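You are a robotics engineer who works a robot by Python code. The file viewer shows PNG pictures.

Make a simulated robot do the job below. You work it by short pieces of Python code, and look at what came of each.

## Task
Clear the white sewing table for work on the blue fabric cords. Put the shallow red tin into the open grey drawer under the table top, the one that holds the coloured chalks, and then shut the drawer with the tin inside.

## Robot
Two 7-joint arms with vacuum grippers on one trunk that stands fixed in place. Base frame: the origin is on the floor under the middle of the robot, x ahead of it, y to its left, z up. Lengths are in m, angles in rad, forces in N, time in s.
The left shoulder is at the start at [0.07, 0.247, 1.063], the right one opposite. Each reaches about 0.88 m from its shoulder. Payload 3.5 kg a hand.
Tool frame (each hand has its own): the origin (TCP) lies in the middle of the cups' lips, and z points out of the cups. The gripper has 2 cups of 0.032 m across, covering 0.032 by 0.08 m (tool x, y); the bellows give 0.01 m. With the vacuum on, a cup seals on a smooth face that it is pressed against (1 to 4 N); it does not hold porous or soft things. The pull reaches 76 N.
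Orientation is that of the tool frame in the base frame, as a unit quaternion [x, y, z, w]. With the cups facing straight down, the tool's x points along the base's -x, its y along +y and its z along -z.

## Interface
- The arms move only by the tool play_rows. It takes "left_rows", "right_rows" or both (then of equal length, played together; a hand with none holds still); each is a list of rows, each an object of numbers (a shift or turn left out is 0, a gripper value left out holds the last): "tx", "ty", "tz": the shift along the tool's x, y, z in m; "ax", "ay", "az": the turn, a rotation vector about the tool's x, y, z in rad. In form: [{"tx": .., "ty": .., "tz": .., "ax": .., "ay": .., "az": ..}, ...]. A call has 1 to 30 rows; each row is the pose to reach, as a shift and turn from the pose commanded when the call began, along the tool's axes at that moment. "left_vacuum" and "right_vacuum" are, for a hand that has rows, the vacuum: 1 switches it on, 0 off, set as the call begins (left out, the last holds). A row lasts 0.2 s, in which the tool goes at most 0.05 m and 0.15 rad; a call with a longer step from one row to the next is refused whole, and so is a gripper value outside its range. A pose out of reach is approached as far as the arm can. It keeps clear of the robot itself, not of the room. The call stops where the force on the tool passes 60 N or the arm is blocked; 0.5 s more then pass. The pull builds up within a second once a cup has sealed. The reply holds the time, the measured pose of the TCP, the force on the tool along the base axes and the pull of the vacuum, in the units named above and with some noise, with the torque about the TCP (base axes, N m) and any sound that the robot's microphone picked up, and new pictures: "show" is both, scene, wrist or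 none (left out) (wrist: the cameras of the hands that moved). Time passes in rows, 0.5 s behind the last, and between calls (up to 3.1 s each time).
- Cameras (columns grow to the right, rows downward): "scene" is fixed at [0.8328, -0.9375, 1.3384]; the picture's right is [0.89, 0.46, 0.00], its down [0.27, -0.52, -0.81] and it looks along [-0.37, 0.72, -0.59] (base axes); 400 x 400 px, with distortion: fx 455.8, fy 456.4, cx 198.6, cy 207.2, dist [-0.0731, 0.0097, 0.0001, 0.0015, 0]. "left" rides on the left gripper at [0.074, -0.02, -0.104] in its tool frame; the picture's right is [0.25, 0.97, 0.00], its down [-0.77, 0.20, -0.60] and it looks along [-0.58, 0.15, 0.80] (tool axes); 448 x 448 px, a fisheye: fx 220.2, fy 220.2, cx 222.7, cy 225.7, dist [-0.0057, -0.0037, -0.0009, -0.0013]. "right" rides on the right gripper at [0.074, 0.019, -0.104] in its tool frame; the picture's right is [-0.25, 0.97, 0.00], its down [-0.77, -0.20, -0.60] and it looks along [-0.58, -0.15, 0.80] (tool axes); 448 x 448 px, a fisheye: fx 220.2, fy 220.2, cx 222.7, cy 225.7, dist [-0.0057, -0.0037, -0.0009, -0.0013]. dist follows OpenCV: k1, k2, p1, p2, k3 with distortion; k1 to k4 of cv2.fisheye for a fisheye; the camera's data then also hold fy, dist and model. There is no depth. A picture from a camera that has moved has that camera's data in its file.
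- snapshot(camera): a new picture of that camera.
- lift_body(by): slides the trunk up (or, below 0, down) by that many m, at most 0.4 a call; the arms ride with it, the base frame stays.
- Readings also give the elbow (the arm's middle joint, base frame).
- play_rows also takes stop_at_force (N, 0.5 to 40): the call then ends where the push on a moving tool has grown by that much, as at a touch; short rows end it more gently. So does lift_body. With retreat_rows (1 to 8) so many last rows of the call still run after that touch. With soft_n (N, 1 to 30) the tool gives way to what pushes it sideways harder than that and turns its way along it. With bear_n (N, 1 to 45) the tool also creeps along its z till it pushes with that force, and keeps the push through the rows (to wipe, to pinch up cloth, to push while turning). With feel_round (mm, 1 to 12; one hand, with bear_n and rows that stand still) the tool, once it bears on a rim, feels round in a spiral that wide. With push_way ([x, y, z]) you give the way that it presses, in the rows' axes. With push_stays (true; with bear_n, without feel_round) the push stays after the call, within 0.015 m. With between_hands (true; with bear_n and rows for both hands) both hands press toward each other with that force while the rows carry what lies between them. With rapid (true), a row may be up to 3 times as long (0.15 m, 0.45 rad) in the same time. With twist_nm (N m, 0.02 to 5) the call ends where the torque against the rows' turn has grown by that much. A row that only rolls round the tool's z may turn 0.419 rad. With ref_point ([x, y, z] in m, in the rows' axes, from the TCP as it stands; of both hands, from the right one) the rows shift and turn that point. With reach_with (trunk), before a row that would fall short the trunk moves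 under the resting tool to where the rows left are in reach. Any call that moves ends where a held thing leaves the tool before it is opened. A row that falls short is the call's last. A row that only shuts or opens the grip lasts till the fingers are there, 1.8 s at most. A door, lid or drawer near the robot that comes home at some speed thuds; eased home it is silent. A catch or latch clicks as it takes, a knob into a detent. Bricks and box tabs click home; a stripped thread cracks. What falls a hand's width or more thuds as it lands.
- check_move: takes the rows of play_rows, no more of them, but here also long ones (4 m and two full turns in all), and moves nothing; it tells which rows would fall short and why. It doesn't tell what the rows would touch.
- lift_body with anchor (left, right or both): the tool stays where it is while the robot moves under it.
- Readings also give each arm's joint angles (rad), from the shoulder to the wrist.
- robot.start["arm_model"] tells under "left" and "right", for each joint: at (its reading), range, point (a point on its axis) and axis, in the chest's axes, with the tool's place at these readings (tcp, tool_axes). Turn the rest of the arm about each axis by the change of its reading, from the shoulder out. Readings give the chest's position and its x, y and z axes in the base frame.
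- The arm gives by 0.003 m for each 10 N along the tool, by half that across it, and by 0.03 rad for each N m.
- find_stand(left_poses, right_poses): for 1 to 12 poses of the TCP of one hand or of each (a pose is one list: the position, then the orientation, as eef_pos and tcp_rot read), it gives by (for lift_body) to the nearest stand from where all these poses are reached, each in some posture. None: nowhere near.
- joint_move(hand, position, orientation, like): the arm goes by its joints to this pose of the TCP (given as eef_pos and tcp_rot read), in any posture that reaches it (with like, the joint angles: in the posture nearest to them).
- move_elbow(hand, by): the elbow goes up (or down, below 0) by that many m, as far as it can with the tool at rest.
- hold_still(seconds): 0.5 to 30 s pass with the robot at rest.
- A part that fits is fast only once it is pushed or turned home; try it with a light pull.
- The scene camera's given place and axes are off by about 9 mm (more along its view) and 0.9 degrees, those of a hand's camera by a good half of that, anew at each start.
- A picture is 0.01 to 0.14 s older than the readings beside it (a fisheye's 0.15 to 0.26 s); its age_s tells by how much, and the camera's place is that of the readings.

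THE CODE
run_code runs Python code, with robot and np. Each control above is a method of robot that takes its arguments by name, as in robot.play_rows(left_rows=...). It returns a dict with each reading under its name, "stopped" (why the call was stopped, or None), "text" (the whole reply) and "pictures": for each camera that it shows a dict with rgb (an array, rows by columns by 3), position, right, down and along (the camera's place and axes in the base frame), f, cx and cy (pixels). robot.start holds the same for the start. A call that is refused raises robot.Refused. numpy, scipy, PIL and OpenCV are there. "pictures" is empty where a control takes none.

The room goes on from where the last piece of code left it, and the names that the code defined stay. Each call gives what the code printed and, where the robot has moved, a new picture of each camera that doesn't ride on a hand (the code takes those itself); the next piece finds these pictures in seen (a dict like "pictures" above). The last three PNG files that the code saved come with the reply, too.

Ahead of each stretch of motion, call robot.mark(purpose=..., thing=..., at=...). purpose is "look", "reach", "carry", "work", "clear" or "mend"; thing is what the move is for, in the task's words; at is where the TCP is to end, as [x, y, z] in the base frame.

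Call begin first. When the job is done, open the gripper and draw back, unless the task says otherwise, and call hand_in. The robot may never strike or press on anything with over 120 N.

Request:
begin()

```text
The code runs in /workdir/runs/start0.
time: 0.0
left_eef_pos: [0.5838, -0.0132, 1.0399]
left_tcp_rot: [0.0, 1.0, 0.0, 0.0]
left_force: [-0.2, -0.3, -0.5]
left_moment: [0.01, -0.01, 0.01]
left_pull: 0.1
left_joint angles: [2.471, -0.25, 0.536, 1.218, 0.424, -1.197, 0.169]
left_elbow: [0.3019, 0.1449, 1.3132]
right_eef_pos: [0.3501, -0.3957, 0.9973]
right_tcp_rot: [0.001, 1.0, 0.0, 0.001]
right_force: [-0.2, -0.5, 0.0]
right_moment: [-0.01, -0.02, -0.01]
right_pull: 0.0
right_joint angles: [2.96, -0.08, -0.632, 2.293, -0.232, -0.733, -0.459]
right_elbow: [0.1614, -0.2371, 1.4106]
trunk travel left (down, up): [-0.559, 0.281]
chest position: [0.0012, 0.0004, 1.0638]
chest axes: [[1.0, -0.0002, -0.0001], [0.0002, 1.0, 0.0001], [0.0001, -0.0001, 1.0]]
at 0 s; pictures: scene
```

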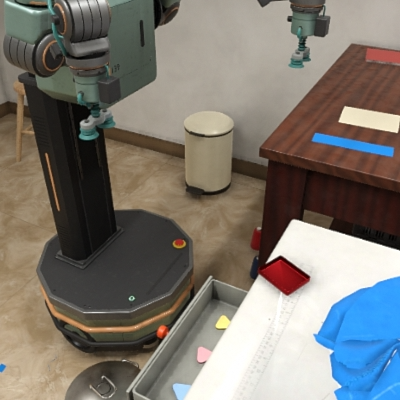

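```python
from PIL import Image
import cv2
print(robot.start.keys())
print(robot.start['arm_model'])
P={}
for c in ['scene','left','right']:
    r=robot.snapshot(camera=c)
    p=r['pictures'][c];P[c]=p
    print({k:v for k,v in p.items() if k!='rgb'})
    Image.fromarray(p['rgb']).resize((1000,1000),Image.LANCZOS).save(c+'.png')
```

```text
dict_keys(['stopped', 'text', 'time', 'left_eef_pos', 'left_tcp_rot', 'left_force', 'left_moment', 'left_pull', 'left_joint angles', 'left_elbow', 'right_eef_pos', 'right_tcp_rot', 'right_force', 'right_moment', 'right_pull', 'right_joint angles', 'right_elbow', 'trunk travel left (down, up)', 'chest position', 'chest axes', 'pictures', 'arm_model'])
{'left': {'at': [2.47051, -0.25028, 0.53547, 1.21824, 0.42499, -1.19764, 0.16965], 'range': [[-1.15192, 2.96706], [-0.40143, 2.56563], [-2.56563, 2.56563], [0.03491, 2.51327], [-1.46608, 1.46608], [-2.00713, 2.00713], [-3.00197, 3.00197]], 'point': [[0.0699, 0.1743, 0.0001], [0.0699, 0.2469, 0.0], [0.1344, 0.2203, 0.0814], [0.3035, 0.1431, 0.2515], [0.511, 0.0004, 0.1952], [0.5823, -0.0118, 0.1669], [0.5822, -0.0118, 0.1119]], 'axis': [[0.0, -1.0, 0.0001], [-0.7833, 0.0001, 0.6217], [-0.6023, 0.2475, -0.7589], [0.532, 0.8332, -0.1505], [0.3598, -0.0616, 0.931], [-0.1687, -0.9857, 0.0], [0.0006, -0.0001, 1.0]], 'slides': [False, False, False, False, False, False, False], 'tcp': [0.5822, -0.0117, -0.0231], 'tool_axes': [[-1.0, -0.0002, 0.0006], [-0.0002, 1.0, 0.0001], [-0.0006, 0.0001, -1.0]]}, 'right': {'at': [2.95973, -0.07994, -0.63216, 2.29371, -0.23126, -0.73304, -0.45902], 'range': [[-1.15192, 2.96706], [-0.40143, 2.56563], [-2.56563, 2.56563], [0.03491, 2.51327], [-1.46608, 1.46608], [-2.00713, 2.00713], [-3.00197, 3.00197]], 'point': [[0.0699, -0.1741, 0.0001], [0.0699, -0.2466, 0.0001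], [0.0892, -0.238, 0.1052], [0.1592, -0.2363, 0.3473], [0.3033, -0.3732, 0.1829], [0.3499, -0.3963, 0.1252], [0.3499, -0.3963, 0.0702]], 'axis': [[0.0, -1.0, 0.0001], [0.9835, 0.0, -0.1808], [0.1802, 0.08, 0.9804], [0.5696, 0.8041, -0.1703], [-0.6657, 0.3297, -0.6694], [-0.4439, -0.8961, 0.0], [0.0003, -0.0002, -1.0]], 'slides': [False, False, False, False, False, False, False], 'tcp': [0.35, -0.3963, -0.0648], 'tool_axes': [[-1.0, 0.0009, -0.0003], [0.0009, 1.0, -0.0002], [0.0003, -0.0002, -1.0]]}}
{'position': array([ 0.8328, -0.9375,  1.3384]), 'right': array([0.8881, 0.4597, 0.    ]), 'down': array([ 0.2697, -0.5211, -0.8098]), 'along': array([-0.3723,  0.7191, -0.5868]), 'f': 455.8, 'cx': 198.6, 'cy': 207.2, 'fy': 456.4, 'dist': array([-0.0731,  0.0097,  0.0001,  0.0015,  0.    ]), 'model': 'radial', 'age_s': 0.061}
{'position': array([ 0.5083, -0.0317,  1.1438]), 'right': array([-2.541e-01,  9.672e-01,  8.000e-04]), 'down': array([0.7708, 0.2021, 0.6041]), 'along': array([ 0.5842,  0.1542, -0.7969]), 'f': 220.2, 'cx': 222.7, 'cy': 225.7, 'fy': 220.2, 'dist': array([-0.0057, -0.0037, -0.0009, -0.0013]), 'model': 'fisheye', 'age_s': 0.187}
{'position': array([ 0.2757, -0.3794,  1.1022]), 'right': array([ 2.528e-01,  9.675e-01, -5.000e-04]), 'down': array([ 0.7701, -0.2009,  0.6054]), 'along': array([ 0.5856, -0.1534, -0.7959]), 'f': 220.2, 'cx': 222.7, 'cy': 225.7, 'fy': 220.2, 'dist': array([-0.0057, -0.0037, -0.0009, -0.0013]), 'model': 'fisheye', 'age_s': 0.231}
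at 0 s; pictures: scene.png, left.png, right.png
```

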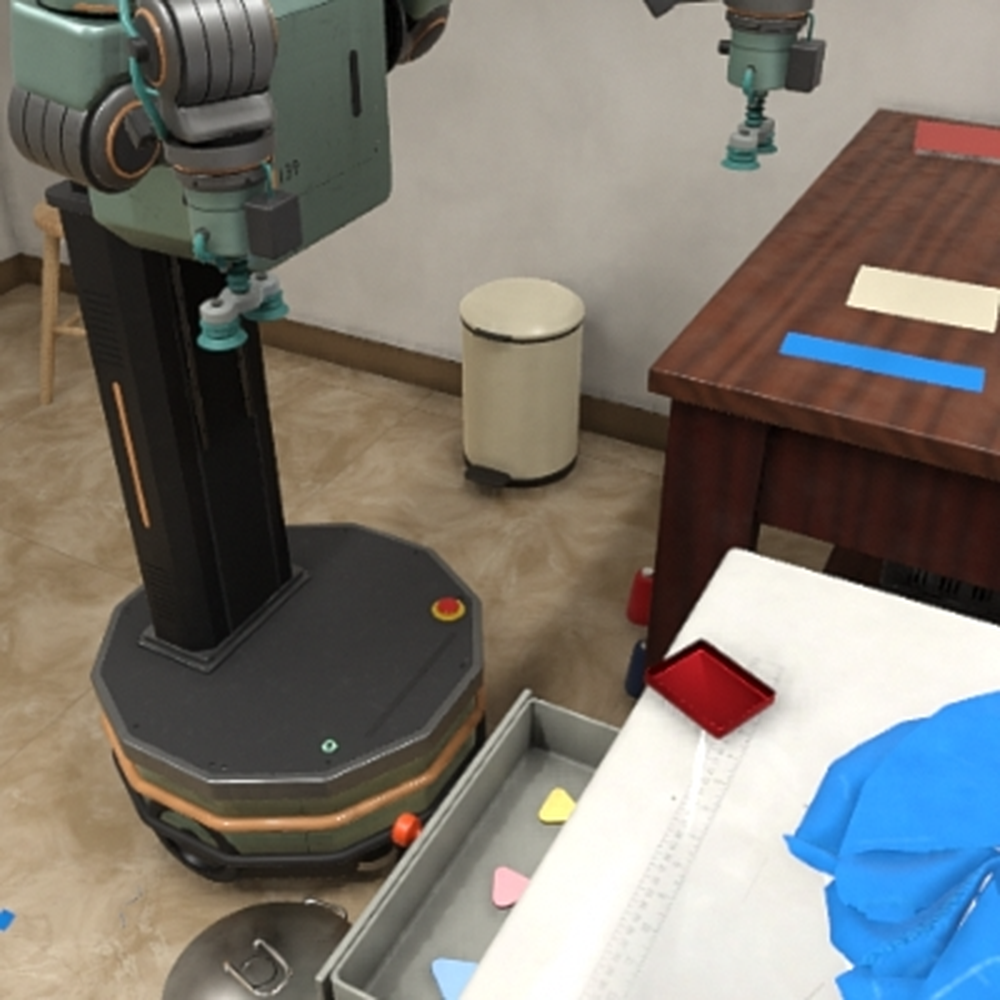

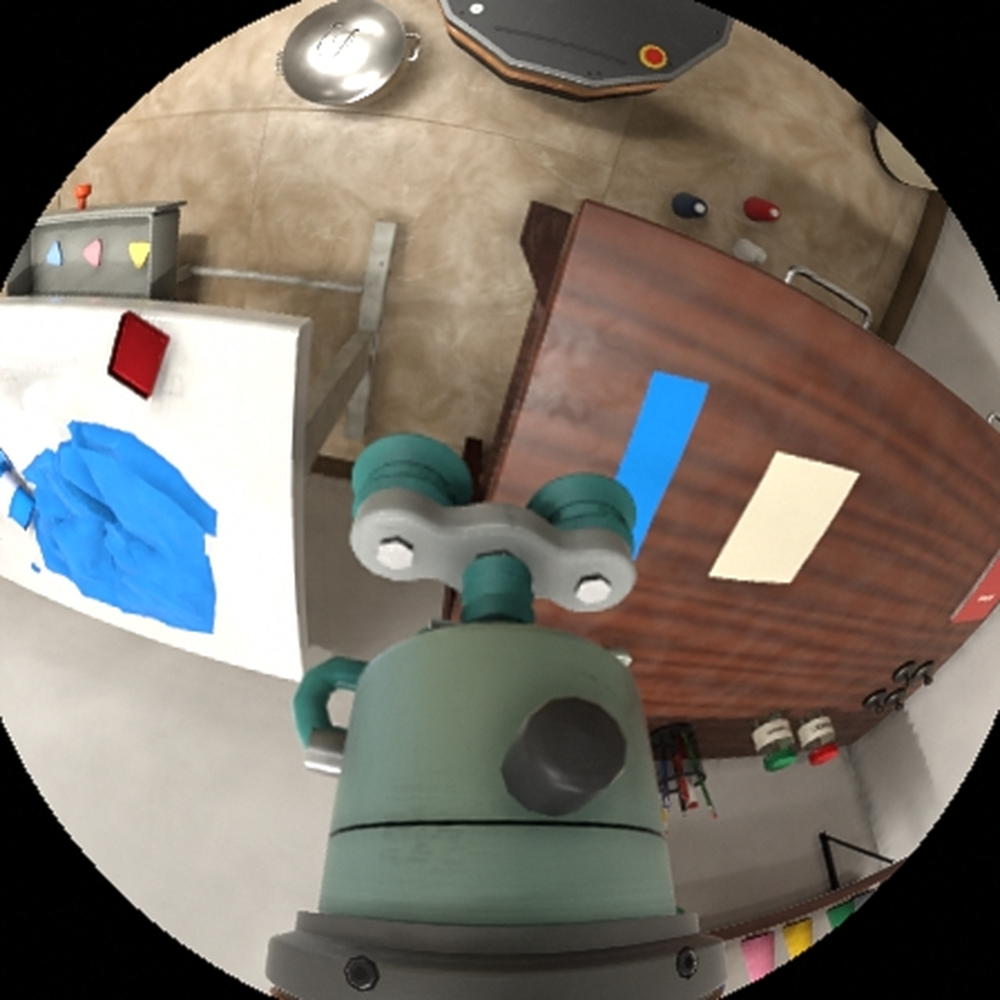

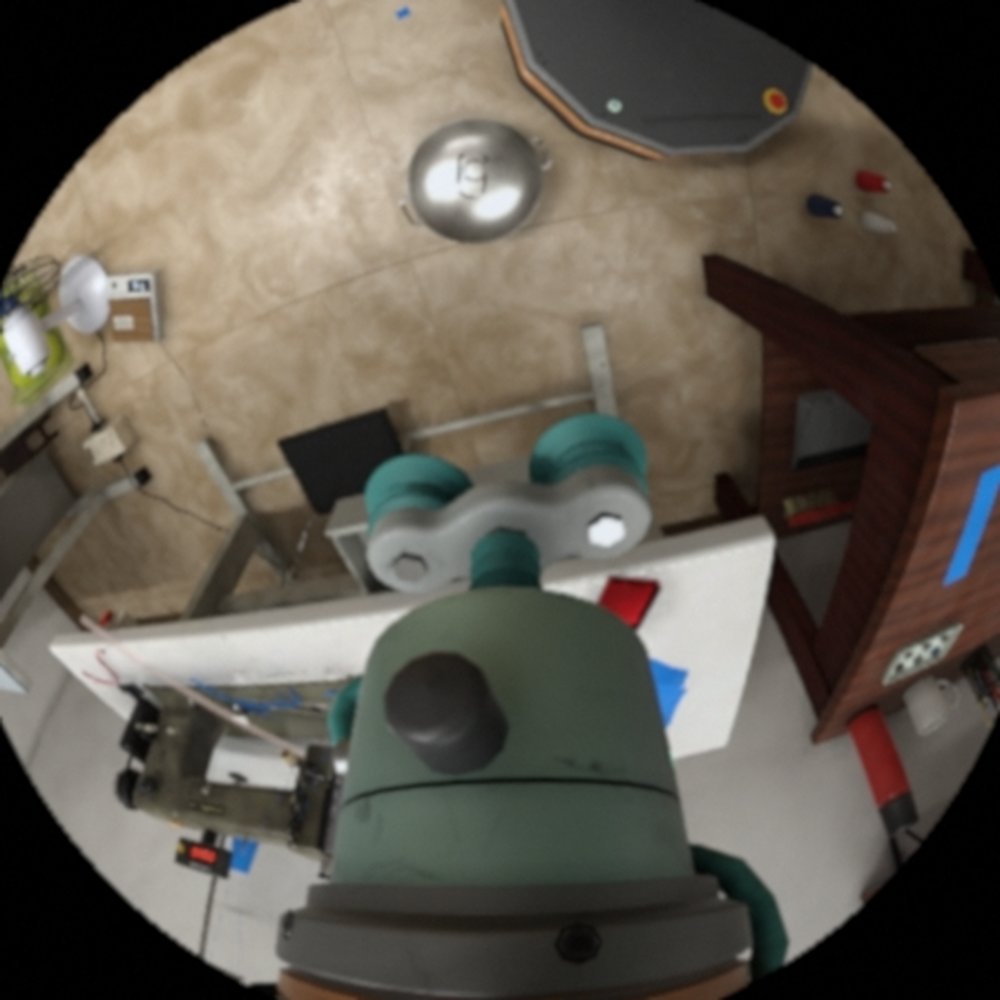

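```python
def crop(p,box,s,name,grid=10):
    from PIL import ImageDraw
    rgb=p['rgb'] if isinstance(p,dict) else p
    x0,y0,x1,y1=box
    im=Image.fromarray(rgb).crop(box).resize(((x1-x0)*s,(y1-y0)*s),Image.BICUBIC)
    d=ImageDraw.Draw(im)
    for x in range((x0//grid+1)*grid,x1,grid):
        X=(x-x0+.5)*s; d.line([(X,0),(X,8)],fill=(0,255,0)); d.text((X+2,8),str(x),fill=(0,160,0))
        for y in range((y0//grid+1)*grid,y1,grid):
            Y=(y-y0+.5)*s; d.ellipse([X-1,Y-1,X+1,Y+1],fill=(0,255,0))
    for y in range((y0//grid+1)*grid,y1,grid):
        Y=(y-y0+.5)*s; d.line([(0,Y),(8,Y)],fill=(0,255,0)); d.text((10,Y-5),str(y),fill=(0,160,0))
    im.save(name)
def ray(p,uv):
    K=np.array([[p['f'],0,p['cx']],[0,p.get('fy',p['f']),p['cy']],[0,0,1.]])
    a=np.array(uv,float).reshape(-1,1,2)
    if p['model']=='fisheye':
        x=(a[0,0]-K[:2,2])/np.array([K[0,0],K[1,1]]); td=np.linalg.norm(x); t=td;k=p['dist']
        for _ in range(20): t=td/(1+k[0]*t**2+k[1]*t**4+k[2]*t**6+k[3]*t**8)
        v=np.array([*(x/max(td,1e-9)*np.sin(t)),np.cos(t)])
    else:
        x=cv2.undistortPoints(a,K,np.array(p['dist']))[0,0]; v=np.array([x[0],x[1],1])
    d=v[0]*np.array(p['right'])+v[1]*np.array(p['down'])+v[2]*np.array(p['along'])
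    return np.array(p['position']),d/np.linalg.norm(d)
def proj(p,X):
    d=np.array(X)-p['position']; v=np.array([d@p['right'],d@p['down'],d@p['along']])
    k=p['dist']
    if p['model']=='fisheye':
        r=np.hypot(v[0],v[1]); t=np.arctan2(r,v[2]); td=t*(1+k[0]*t**2+k[1]*t**4+k[2]*t**6+k[3]*t**8)
        x=v[:2]/r*td
    else:
        a,b=v[:2]/v[2]; r2=a*a+b*b; g=1+k[0]*r2+k[1]*r2*r2+k[4]*r2**3
        x=np.array([a*g+2*k[2]*a*b+k[3]*(r2+2*a*a), b*g+k[2]*(r2+2*b*b)+2*k[3]*a*b])
    return np.array([p['f']*x[0]+p['cx'],p['fy']*x[1]+p['cy']])
def onz(p,uv,z):
    o,d=ray(p,uv); return o+d*(z-o[2])/d[2]
def tri(*obs):
    A=np.zeros((3,3));b=np.zeros(3);R_=[]
    for p,uv in obs:
        o,d=ray(p,uv);M=np.eye(3)-np.outer(d,d);A+=M;b+=M@o;R_.append((o,M))
    X=np.linalg.solve(A,b)
    return X.round(4),[round(float(np.linalg.norm(M@(X-o))),4) for o,M in R_]
def avg(c,n=8):
    ps=[robot.snapshot(camera=c)['pictures'][c] for _ in range(n)]
    p=dict(ps[-1]); p['rgb']=np.mean([q['rgb'].astype(float) for q in ps],0).round().astype(np.uint8)
    for k in ['position','right','down','along']: p[k]=np.mean([q[k] for q in ps],0)
    return p
P={c:avg(c,4) for c in ['scene','left','right']}
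crop(P['scene'],(240,210,340,310),10,'a.png')
crop(P['scene'],(115,260,265,400),7,'b.png')
crop(P['left'],(0,70,150,190),8,'c.png')
```

```text
at 0 s; pictures: a.png, b.png, c.png
```

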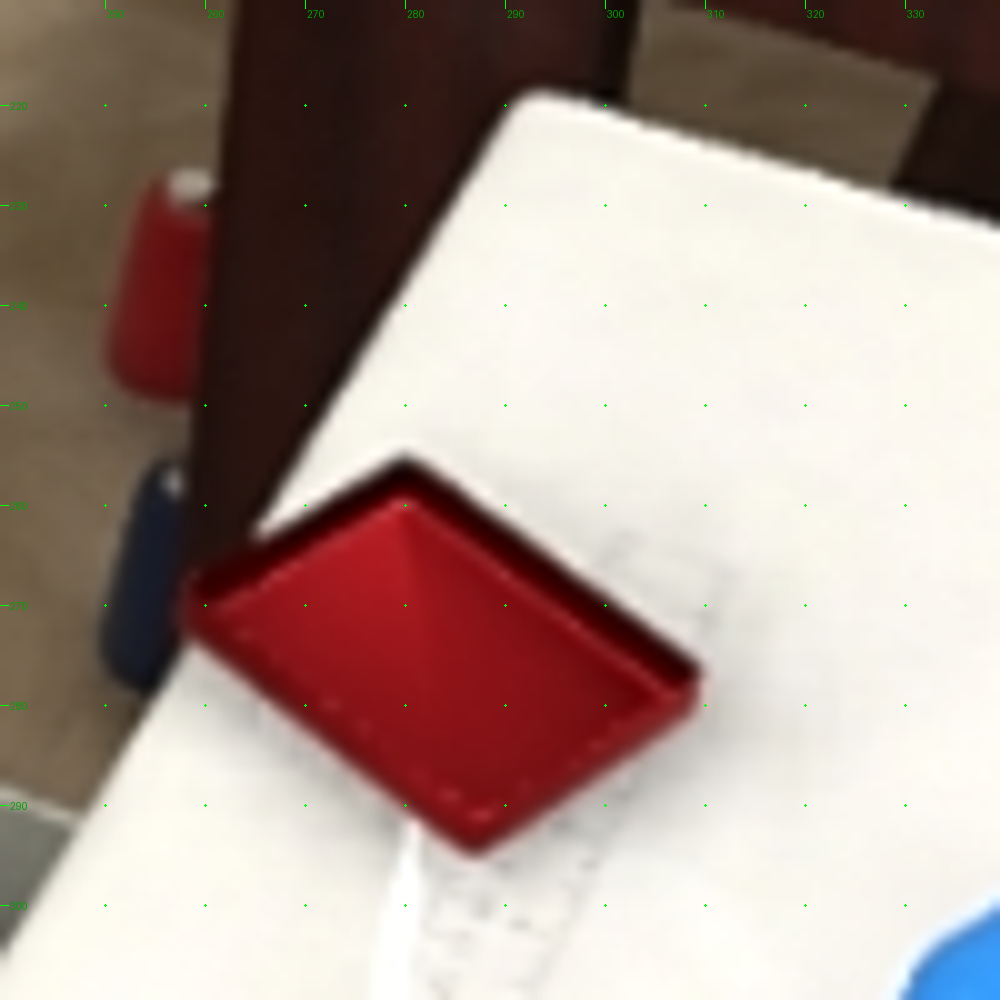

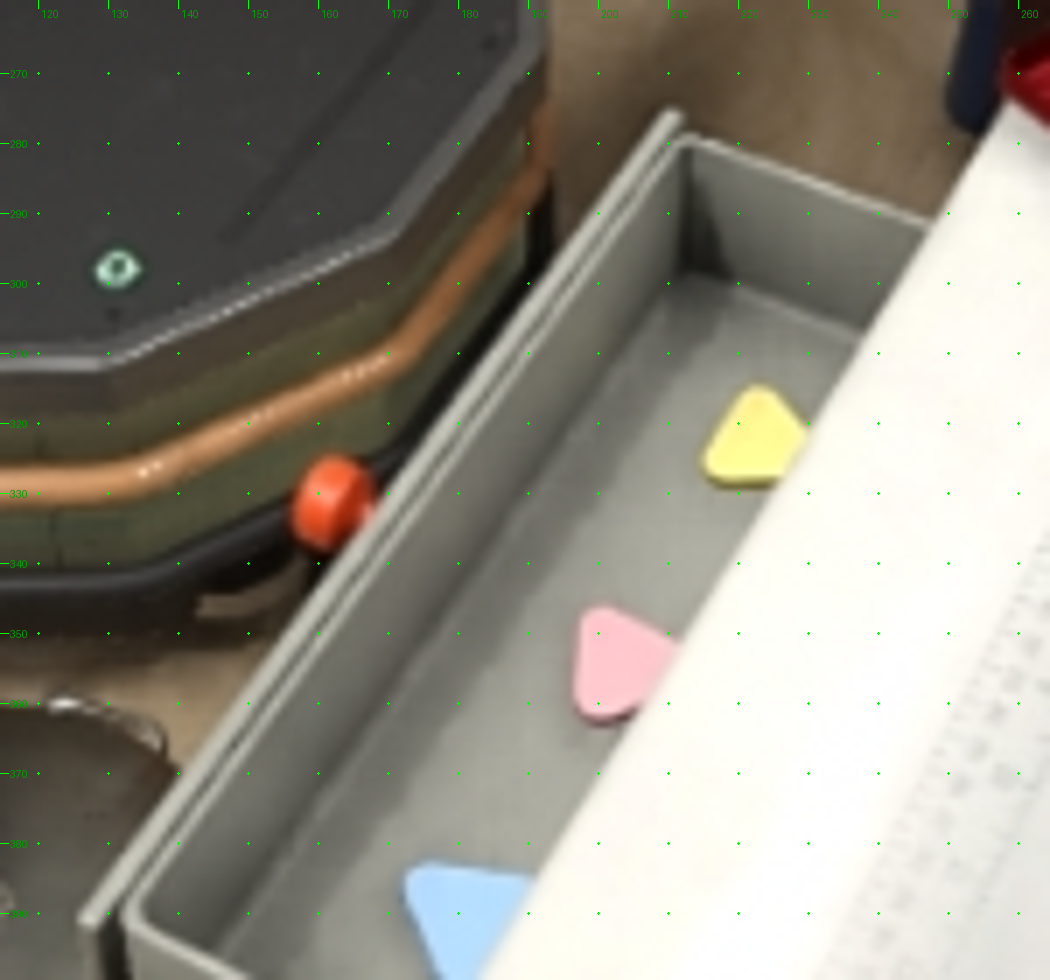

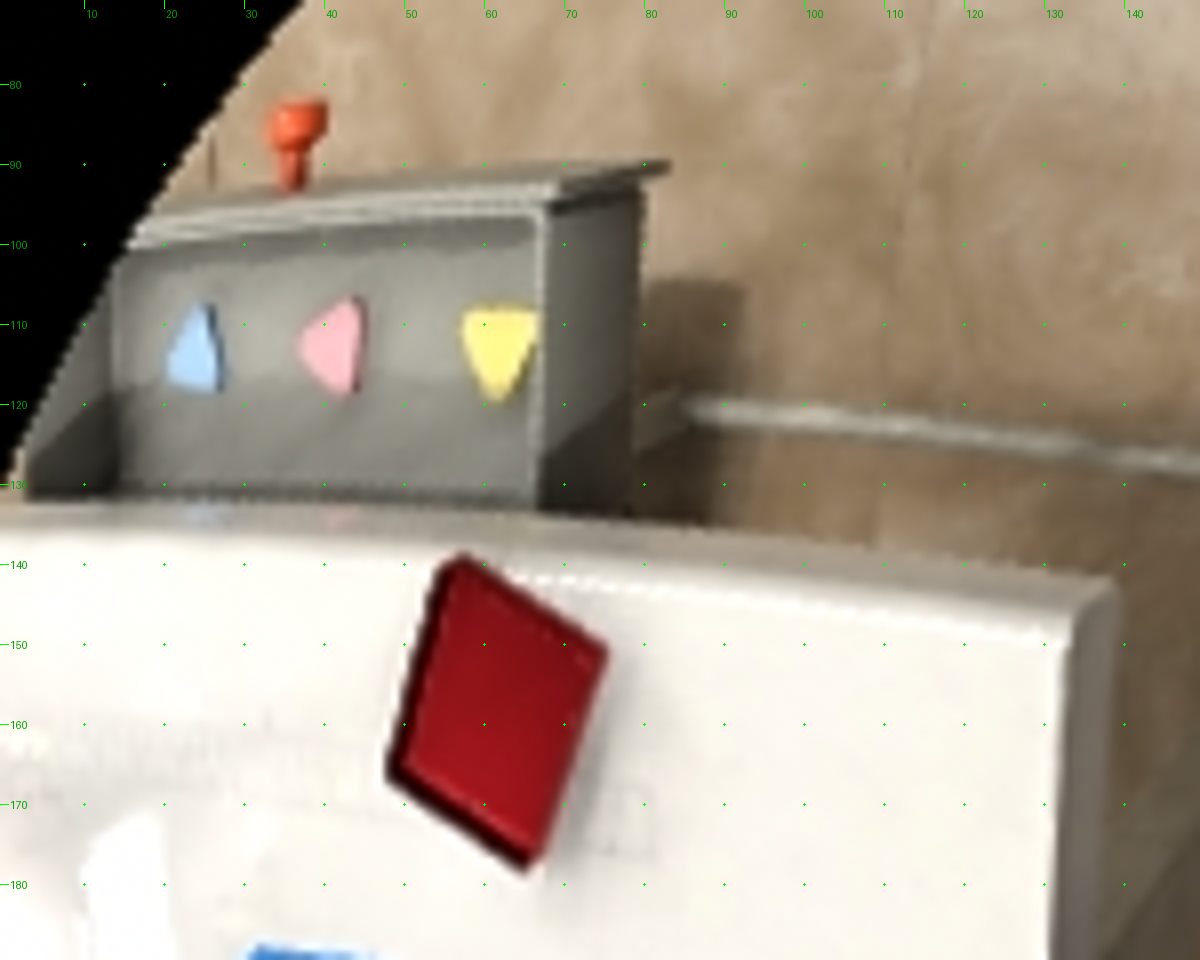

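```python
S,L,Rr=P['scene'],P['left'],P['right']
for n,a,b in [('A',(280,255.3),(75,151)),('B',(309.5,276.5),(65.5,178.7)),('C',(287,292),(47.7,166.5)),('D',(257.8,268.3),(56,139)),
 ('tabcorner',(292,218.5),(133,148.5)),('knob',(161.5,331.5),(36.7,85)),('yellow',(222.5,322.5),(62,112.5)),('pink',(202.5,354),(41.5,112.7)),('blue',(181,389),(24,114)),('frontcorner',(210.5,276),(68.5,93)),('boxcorner',(212.5,279.5),(67,96))]:
    print(n,tri((S,a),(L,b)))
crop(Rr,(240,220,360,320),9,'a.png')
crop(Rr,(110,190,250,290),8,'b.png')
crop(S,(220,260,400,400),6,'c.png')
```

```text
A (array([ 0.6762, -0.2998,  0.7645]), [0.0013, 0.0013])
B (array([ 0.7434, -0.3311,  0.7671]), [0.0027, 0.0027])
C (array([ 0.7198, -0.385 ,  0.7668]), [0.0027, 0.0027])
D (array([ 0.6527, -0.3526,  0.7655]), [0.0018, 0.0018])
tabcorner (array([ 0.6575, -0.1682,  0.7556]), [0.0008, 0.0008])
knob (array([ 0.536 , -0.5014,  0.6843]), [0.0033, 0.0033])
yellow (array([ 0.6168, -0.4166,  0.664 ]), [0.003, 0.003])
pink (array([ 0.6165, -0.4963,  0.664 ]), [0.0041, 0.0041])
blue (array([ 0.6176, -0.5748,  0.666 ]), [0.0047, 0.0047])
frontcorner (array([ 0.5614, -0.3608,  0.7119]), [0.001, 0.001])
boxcorner (array([ 0.5684, -0.366 ,  0.7102]), [0.0012, 0.0012])
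at 0 s; pictures: a.png, b.png, c.png
```

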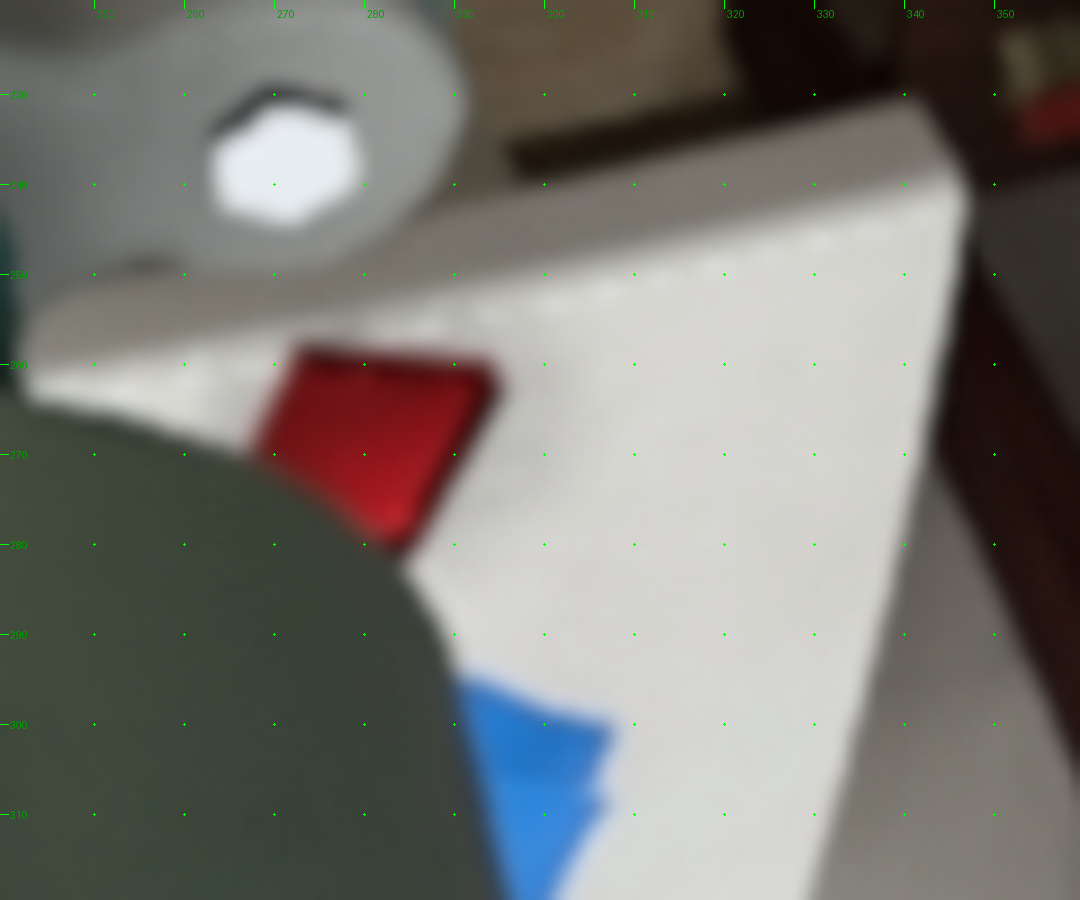

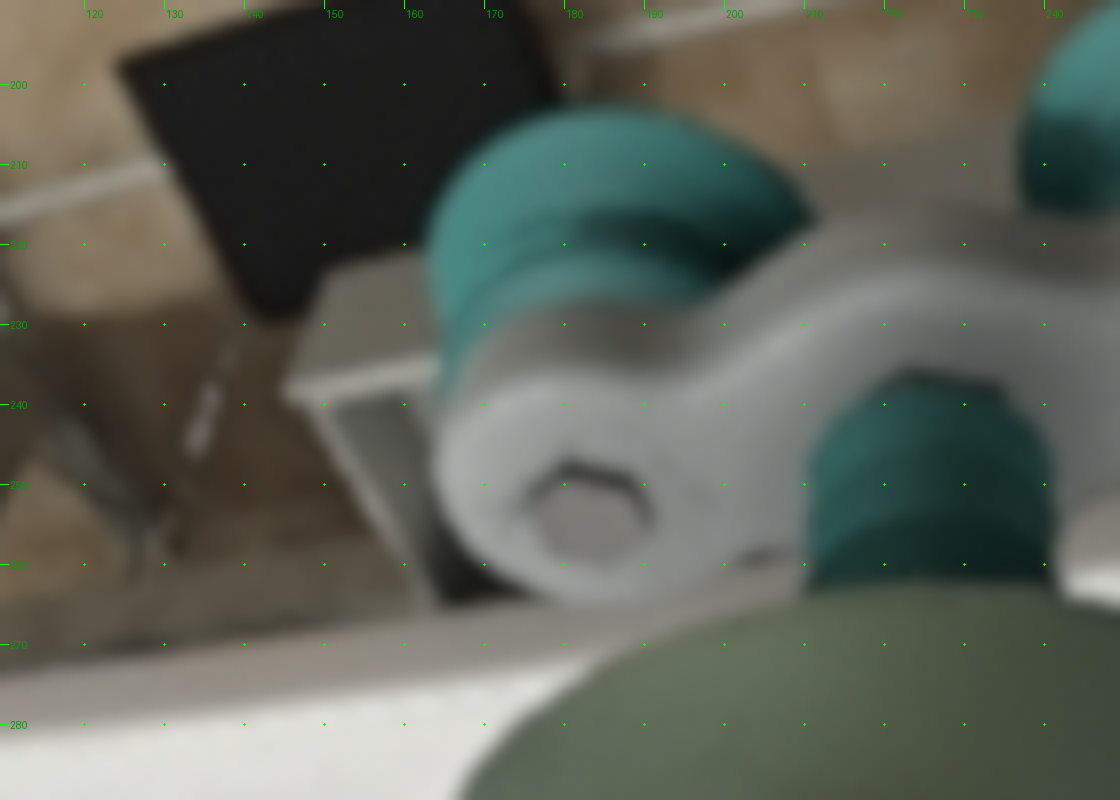

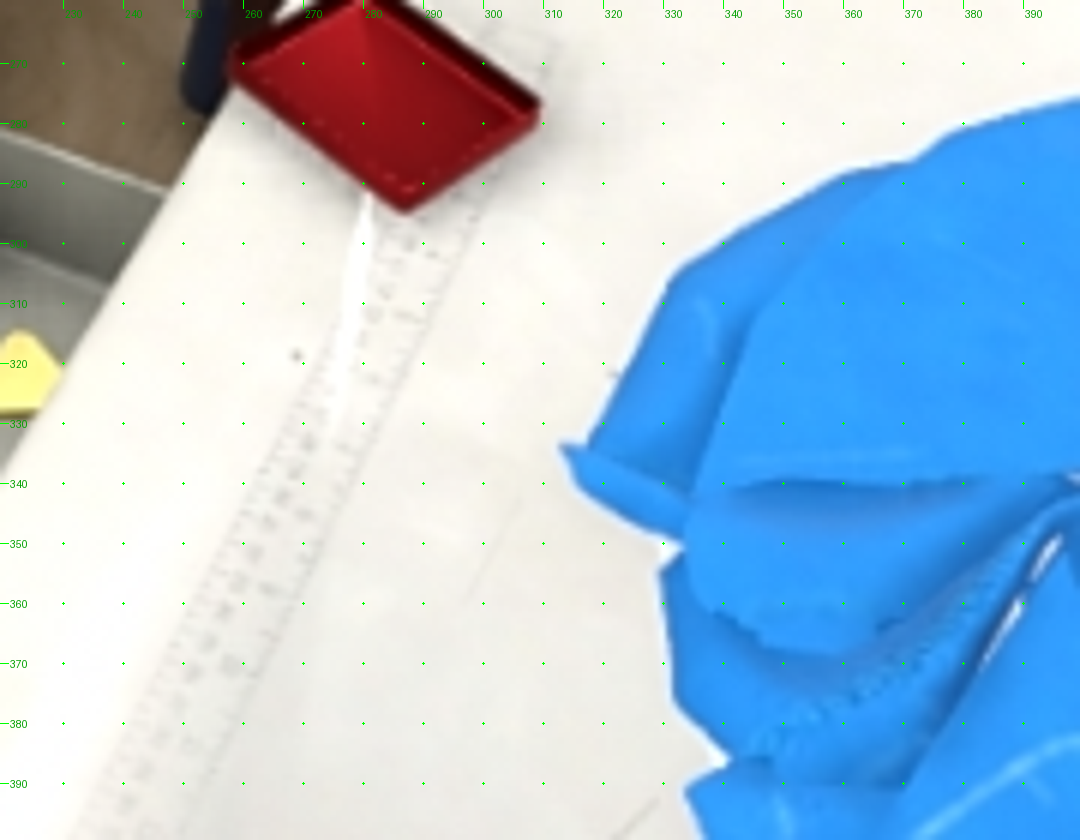

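```python
crop(S,(50,40,140,150),9,'a.png')
crop(S,(260,0,345,80),12,'b.png')
for h in ['left','right']:
    t=np.array(robot.start[h+'_eef_pos'])
    for dy in (-.024,.024): print(h,dy,proj(S,t+[0,dy,0]))
    for dz in (0.02,.04,.06,.08,.1,.12,.14): print(dz,proj(S,t+[0,0,dz]).round(1),proj(S,t+[0.06,0,dz]).round(1))
print(tri((S,(257.8,268.3)),(L,(56,139)),(Rr,(272,259))))
print(tri((S,(280,255.3)),(L,(75,151)),(Rr,(295.5,261.5))))
print(tri((S,(292,218.5)),(L,(133,148.5)),(Rr,(347,240))))
print(tri((S,(127,391)),(Rr,(145,238.5))))
for uv in [(289,222),(270,253),(247,291),(212,350),(184,398)]: print(onz(S,uv,.755))
for uv in [(130,148),(100,144.5),(40,138),(10,136.3)]: print(onz(L,uv,.755))
for uv in [(340,241),(300,250),(250,259.5),(180,272.5),(120,280)]: print(onz(Rr,uv,.755))
```

```text
left -0.024 [293.71738746  61.78966083]
left 0.024 [300.64432725  55.34651419]
0.02 [298.4  48.8] [327.4  53.3]
0.04 [299.6  39. ] [328.9  43.2]
0.06 [300.8  28.9] [330.5  33. ]
0.08 [302.   18.6] [332.1  22.4]
0.1 [303.2   8. ] [333.8  11.7]
0.12 [304.5  -2.8] [335.4   0.7]
0.14 [305.8 -13.8] [337.1 -10.6]
right -0.024 [ 83.99105342 132.6525206 ]
right 0.024 [101.62677371 121.45061663]
0.02 [ 91.5 116.1] [120.7 123. ]
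0.04 [ 89.9 104.9] [119.6 111.6]
0.06 [88.3 93.4] [118.3  99.8]
0.08 [86.6 81.6] [117.1  87.6]
0.1 [84.9 69.4] [115.8  75.1]
0.12 [83.2 56.8] [114.5  62.2]
0.14 [81.4 43.9] [113.2  48.9]
(array([ 0.6519, -0.3564,  0.7621]), [0.0046, 0.0041, 0.0065])
(array([ 0.6759, -0.3026,  0.7619]), [0.0035, 0.003, 0.0049])
(array([ 0.6564, -0.1681,  0.7518]), [0.0026, 0.0032, 0.0046])
(array([ 0.5549, -0.645 ,  0.7129]), [0.0036, 0.0036])
[ 0.65483019 -0.18243867  0.755     ]
[ 0.65310322 -0.29245399  0.755     ]
[ 0.65196282 -0.40471983  0.755     ]
[ 0.65184508 -0.54362728  0.755     ]
[ 0.65262059 -0.63419042  0.755     ]
[ 0.65843202 -0.1745424   0.755     ]
[ 0.66021804 -0.24184746  0.755     ]
[ 0.65891256 -0.41414209  0.755     ]
[ 0.65765904 -0.53880262  0.755     ]
[ 0.64389099 -0.19227062  0.755     ]
[ 0.64287285 -0.29354769  0.755     ]
[ 0.64039764 -0.41061425  0.755     ]
[ 0.64393648 -0.58372836  0.755     ]
[ 0.64213159 -0.76921262  0.755     ]
at 0 s; pictures: a.png, b.png
```

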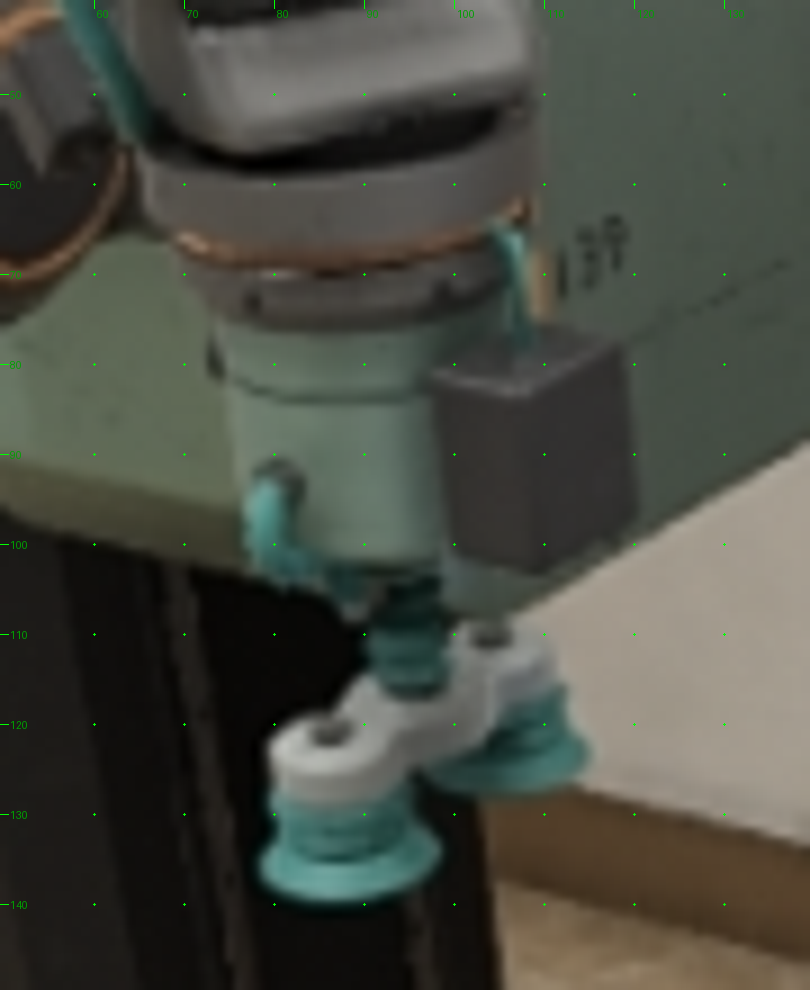

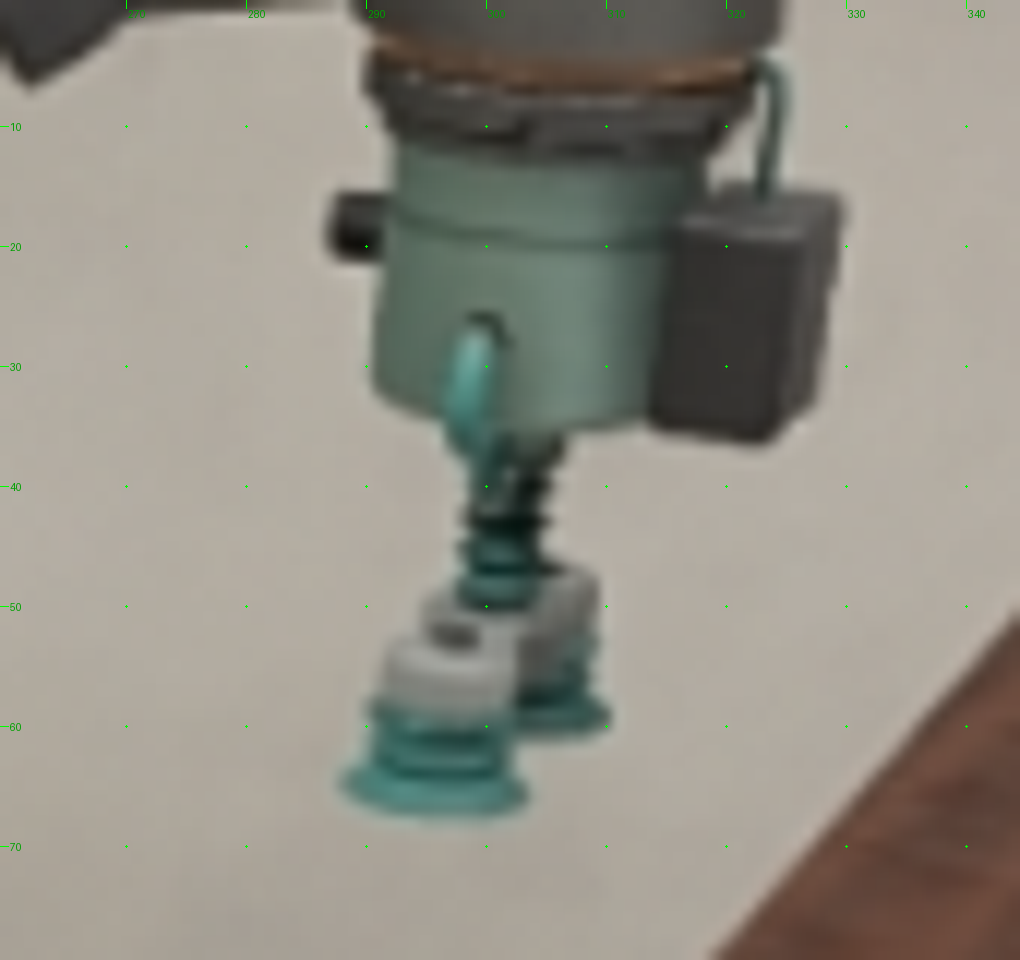

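```python
from scipy.spatial.transform import Rotation as Ro, Slerp
from scipy.interpolate import CubicSpline
DOWN=Ro.from_quat([0,1,0,0])
def yawR(d): return Ro.from_euler('z',d,degrees=True)*DOWN
last=robot.start
def cur():
    return np.array(last['right_eef_pos']),Ro.from_quat(last['right_tcp_rot'])
def torows(poses,base=None):
    p0,R0=base or cur(); rows=[]
    for p,R in poses:
        t=R0.inv().apply(np.array(p)-p0); a=(R0.inv()*R).as_rotvec()
        rows.append(dict(zip(['tx','ty','tz','ax','ay','az'],map(float,[*t,*a]))))
    return rows
def ease(n):
    s=np.arange(1,n+1)/n; return 0.7*(s*s*(3-2*s))+0.3*s
def bez(pts,s):
    pts=[np.array(p,float) for p in pts]
    while len(pts)>1: pts=[(1-s)*a+s*b for a,b in zip(pts,pts[1:])]
    return pts[0]
def path(pts,R1,n):
    p0,R0=cur(); sl=Slerp([0,1],Ro.concatenate([R0,R1]))
    return [(bez([p0]+list(pts),s),sl(min(s,1))) for s in ease(n)]
def show(r):
    for k in ['stopped','time','right_eef_pos','right_tcp_rot','right_force','right_moment','right_pull','right_joint angles','right_elbow','chest position']: print(k,r.get(k))
po=path([(0.60,-0.345,0.97),(0.660,-0.331,0.82)],yawR(65),14)
print(robot.check_move(right_rows=torows(po))['text'])
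FW=Ro.from_euler('y',-90,degrees=True)*DOWN
print(FW.as_matrix().round(2))
seq=[((0.66,-0.331,0.82),yawR(65)),((0.66,-0.331,0.753),yawR(65)),((0.66,-0.331,0.80),yawR(65)),((0.597,-0.42,0.78),yawR(0)),((0.597,-0.42,0.66),yawR(0)),((0.597,-0.42,0.76),yawR(0)),((0.52,-0.43,0.75),Ro.from_euler('y',-45,degrees=True)*DOWN),((0.52,-0.435,0.684),FW),((0.70,-0.435,0.684),FW)]
print(robot.check_move(right_rows=torows(seq))['text'])
print(robot.find_stand(right_poses=[list(p)+list(map(float,R.as_quat())) for p,R in seq])['text'])
```

```text
every row is in reach
[[-0.  0.  1.]
 [ 0.  1.  0.]
 [-1.  0. -0.]]
every row is in reach
by: -0.1
at 0 s; pictures: scene
```

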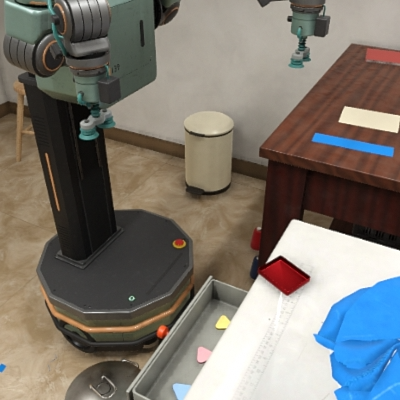

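```python
for p,R in seq:
    print(p,robot.find_stand(right_poses=[list(p)+list(map(float,R.as_quat()))])['text'])
```

```text
(0.66, -0.331, 0.82) by: 0.0
(0.66, -0.331, 0.753) by: -0.1
(0.66, -0.331, 0.8) by: 0.0
(0.597, -0.42, 0.78) by: -0.1
(0.597, -0.42, 0.66) by: -0.2
(0.597, -0.42, 0.76) by: -0.1
(0.52, -0.43, 0.75) by: 0.0
(0.52, -0.435, 0.684) by: 0.0
(0.7, -0.435, 0.684) by: -0.1
at 0 s; pictures: scene
```

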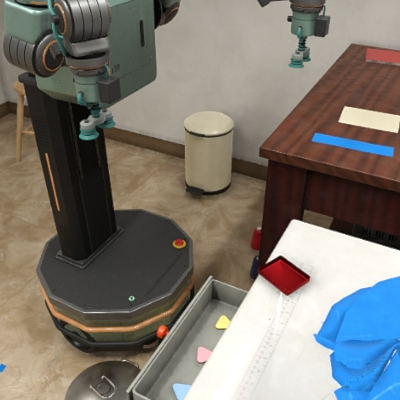

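```python
M=robot.start['arm_model']['right']
def fk(q,chest):
    T=np.eye(4); pts=[]
    for i in range(7):
        R=Ro.from_rotvec(np.array(M['axis'][i])*(q[i]-M['at'][i])).as_matrix(); p=np.array(M['point'][i])
        pts.append(T[:3,:3]@p+T[:3,3]+chest)
        A=np.eye(4);A[:3,:3]=R;A[:3,3]=p-R@p;T=T@A
    return T[:3,:3]@np.array(M['tcp'])+T[:3,3]+chest,Ro.from_matrix(T[:3,:3]@np.array(M['tool_axes']).T),np.array(pts)
from scipy.optimize import least_squares
lo,hi=np.array(M['range']).T
def ik(p,R,q0,chest):
    def f(q):
        a,b,_=fk(q,chest); return np.r_[(a-p)*10,(b*R.inv()).as_rotvec()*2,(q-q0)*.02]
    s=least_squares(f,np.clip(q0,lo+.021,hi-.021),bounds=(lo+.02,hi-.02)); return s.x,np.linalg.norm(s.fun[:3])/10
for cz in (1.063,.963):
    ch=np.array([0,0,cz]);q=np.array(M['at']);p0,R0,_=fk(q,ch)
    for p,R in seq:
        sl=Slerp([0,1],Ro.concatenate([R0,R]))
        for s in np.linspace(.1,1,10): q,e=ik(p0+(np.array(p)-p0)*s,sl(s),q,ch)
        p0,R0=np.array(p),R
        print(cz,p,q.round(2),round(e,4),fk(q,ch)[2][3].round(2))
print(tri((S,(260,148)),(L,(262,90))))
```

```text
1.063 (0.66, -0.331, 0.82) [ 2.05  0.02 -0.33  1.21 -0.42 -0.81 -0.99] 0.0 [ 0.4  -0.26  1.2 ]
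1.063 (0.66, -0.331, 0.753) [ 1.91  0.02 -0.32  1.16 -0.4  -0.73 -0.99] 0.0 [ 0.42 -0.26  1.16]
1.063 (0.66, -0.331, 0.8) [ 2.01  0.02 -0.33  1.2  -0.42 -0.78 -0.99] 0.0 [ 0.41 -0.26  1.19]
1.063 (0.597, -0.42, 0.78) [ 2.11  0.24 -0.23  1.43 -0.1  -0.66 -0.26] 0.0 [ 0.38 -0.34  1.21]
1.063 (0.597, -0.42, 0.66) [ 1.82  0.27 -0.17  1.26 -0.11 -0.55 -0.24] 0.0 [ 0.41 -0.35  1.12]
1.063 (0.597, -0.42, 0.76) [ 2.06  0.24 -0.22  1.41 -0.1  -0.63 -0.25] 0.0 [ 0.39 -0.34  1.2 ]
1.063 (0.52, -0.43, 0.75) [ 2.17  0.57 -0.32  2.06 -0.51  0.59 -0.81] 0.0 [ 0.33 -0.45  1.21]
1.063 (0.52, -0.435, 0.684) [ 0.88  1.02  0.89  1.56 -1.45  0.41 -1.93] 0.0 [ 0.22 -0.54  0.92]
1.063 (0.7, -0.435, 0.684) [ 1.    0.76  1.04  1.   -0.97  0.4  -1.49] 0.0 [ 0.29 -0.47  0.9 ]
0.963 (0.66, -0.331, 0.82) [ 2.22  0.02 -0.33  1.21 -0.46 -0.98 -0.97] 0.0 [ 0.37 -0.26  1.16]
0.963 (0.66, -0.331, 0.753) [ 2.11  0.01 -0.34  1.22 -0.44 -0.86 -0.98] 0.0 [ 0.39 -0.26  1.12]
0.963 (0.66, -0.331, 0.8) [ 2.19  0.02 -0.34  1.22 -0.45 -0.94 -0.97] 0.0 [ 0.38 -0.26  1.15]
0.963 (0.597, -0.42, 0.78) [ 2.3   0.2  -0.28  1.47 -0.11 -0.82 -0.25] 0.0 [ 0.35 -0.33  1.17]
0.963 (0.597, -0.42, 0.66) [ 2.06  0.24 -0.23  1.41 -0.12 -0.63 -0.24] 0.0 [ 0.39 -0.34  1.1 ]
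0.963 (0.597, -0.42, 0.76) [ 2.27  0.21 -0.27  1.47 -0.11 -0.78 -0.25] 0.0 [ 0.36 -0.33  1.16]
0.963 (0.52, -0.43, 0.75) [ 2.51  0.49 -0.42  2.18 -0.39  0.44 -0.71] 0.0 [ 0.28 -0.43  1.2 ]
0.963 (0.52, -0.435, 0.684) [ 1.35  1.16  0.52  1.9  -1.45  0.47 -2.03] 0.0 [ 0.22 -0.57  0.9 ]
0.963 (0.7, -0.435, 0.684) [ 1.41  0.89  0.68  1.37 -0.96  0.57 -1.48] 0.0 [ 0.3  -0.51  0.9 ]
(array([0.5032, 0.0295, 0.7894]), [0.002, 0.002])
at 0 s; pictures: none, as the robot has not moved
```

```python
robot.mark(purpose='reach',thing='shallow red tin',at=[0.660,-0.331,0.755])
last=robot.play_rows(right_rows=torows(po)); show(last)
R1=avg('right',6);S1=avg('scene',4);L1=avg('left',4)
pose1=cur()
Image.fromarray(R1['rgb']).resize((1120,1120),Image.LANCZOS).save('a.png')
crop(S1,(200,150,340,310),7,'b.png')
crop(L1,(0,70,150,220),7,'c.png')
```

```text
stopped None
time 3.3
right_eef_pos [0.6581, -0.3326, 0.8187]
right_tcp_rot [-0.536, 0.844, 0.002, -0.002]
right_force [0.1, -0.1, 0.5]
right_moment [0.02, -0.03, -0.01]
right_pull 0.2
right_joint angles [2.04, 0.0, -0.382, 1.204, -0.503, -0.806, -0.937]
right_elbow [0.4018, -0.2567, 1.198]
chest position [0.0013, 0.0005, 1.0634]
at 3 s; pictures: scene, a.png, b.png, c.png
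```

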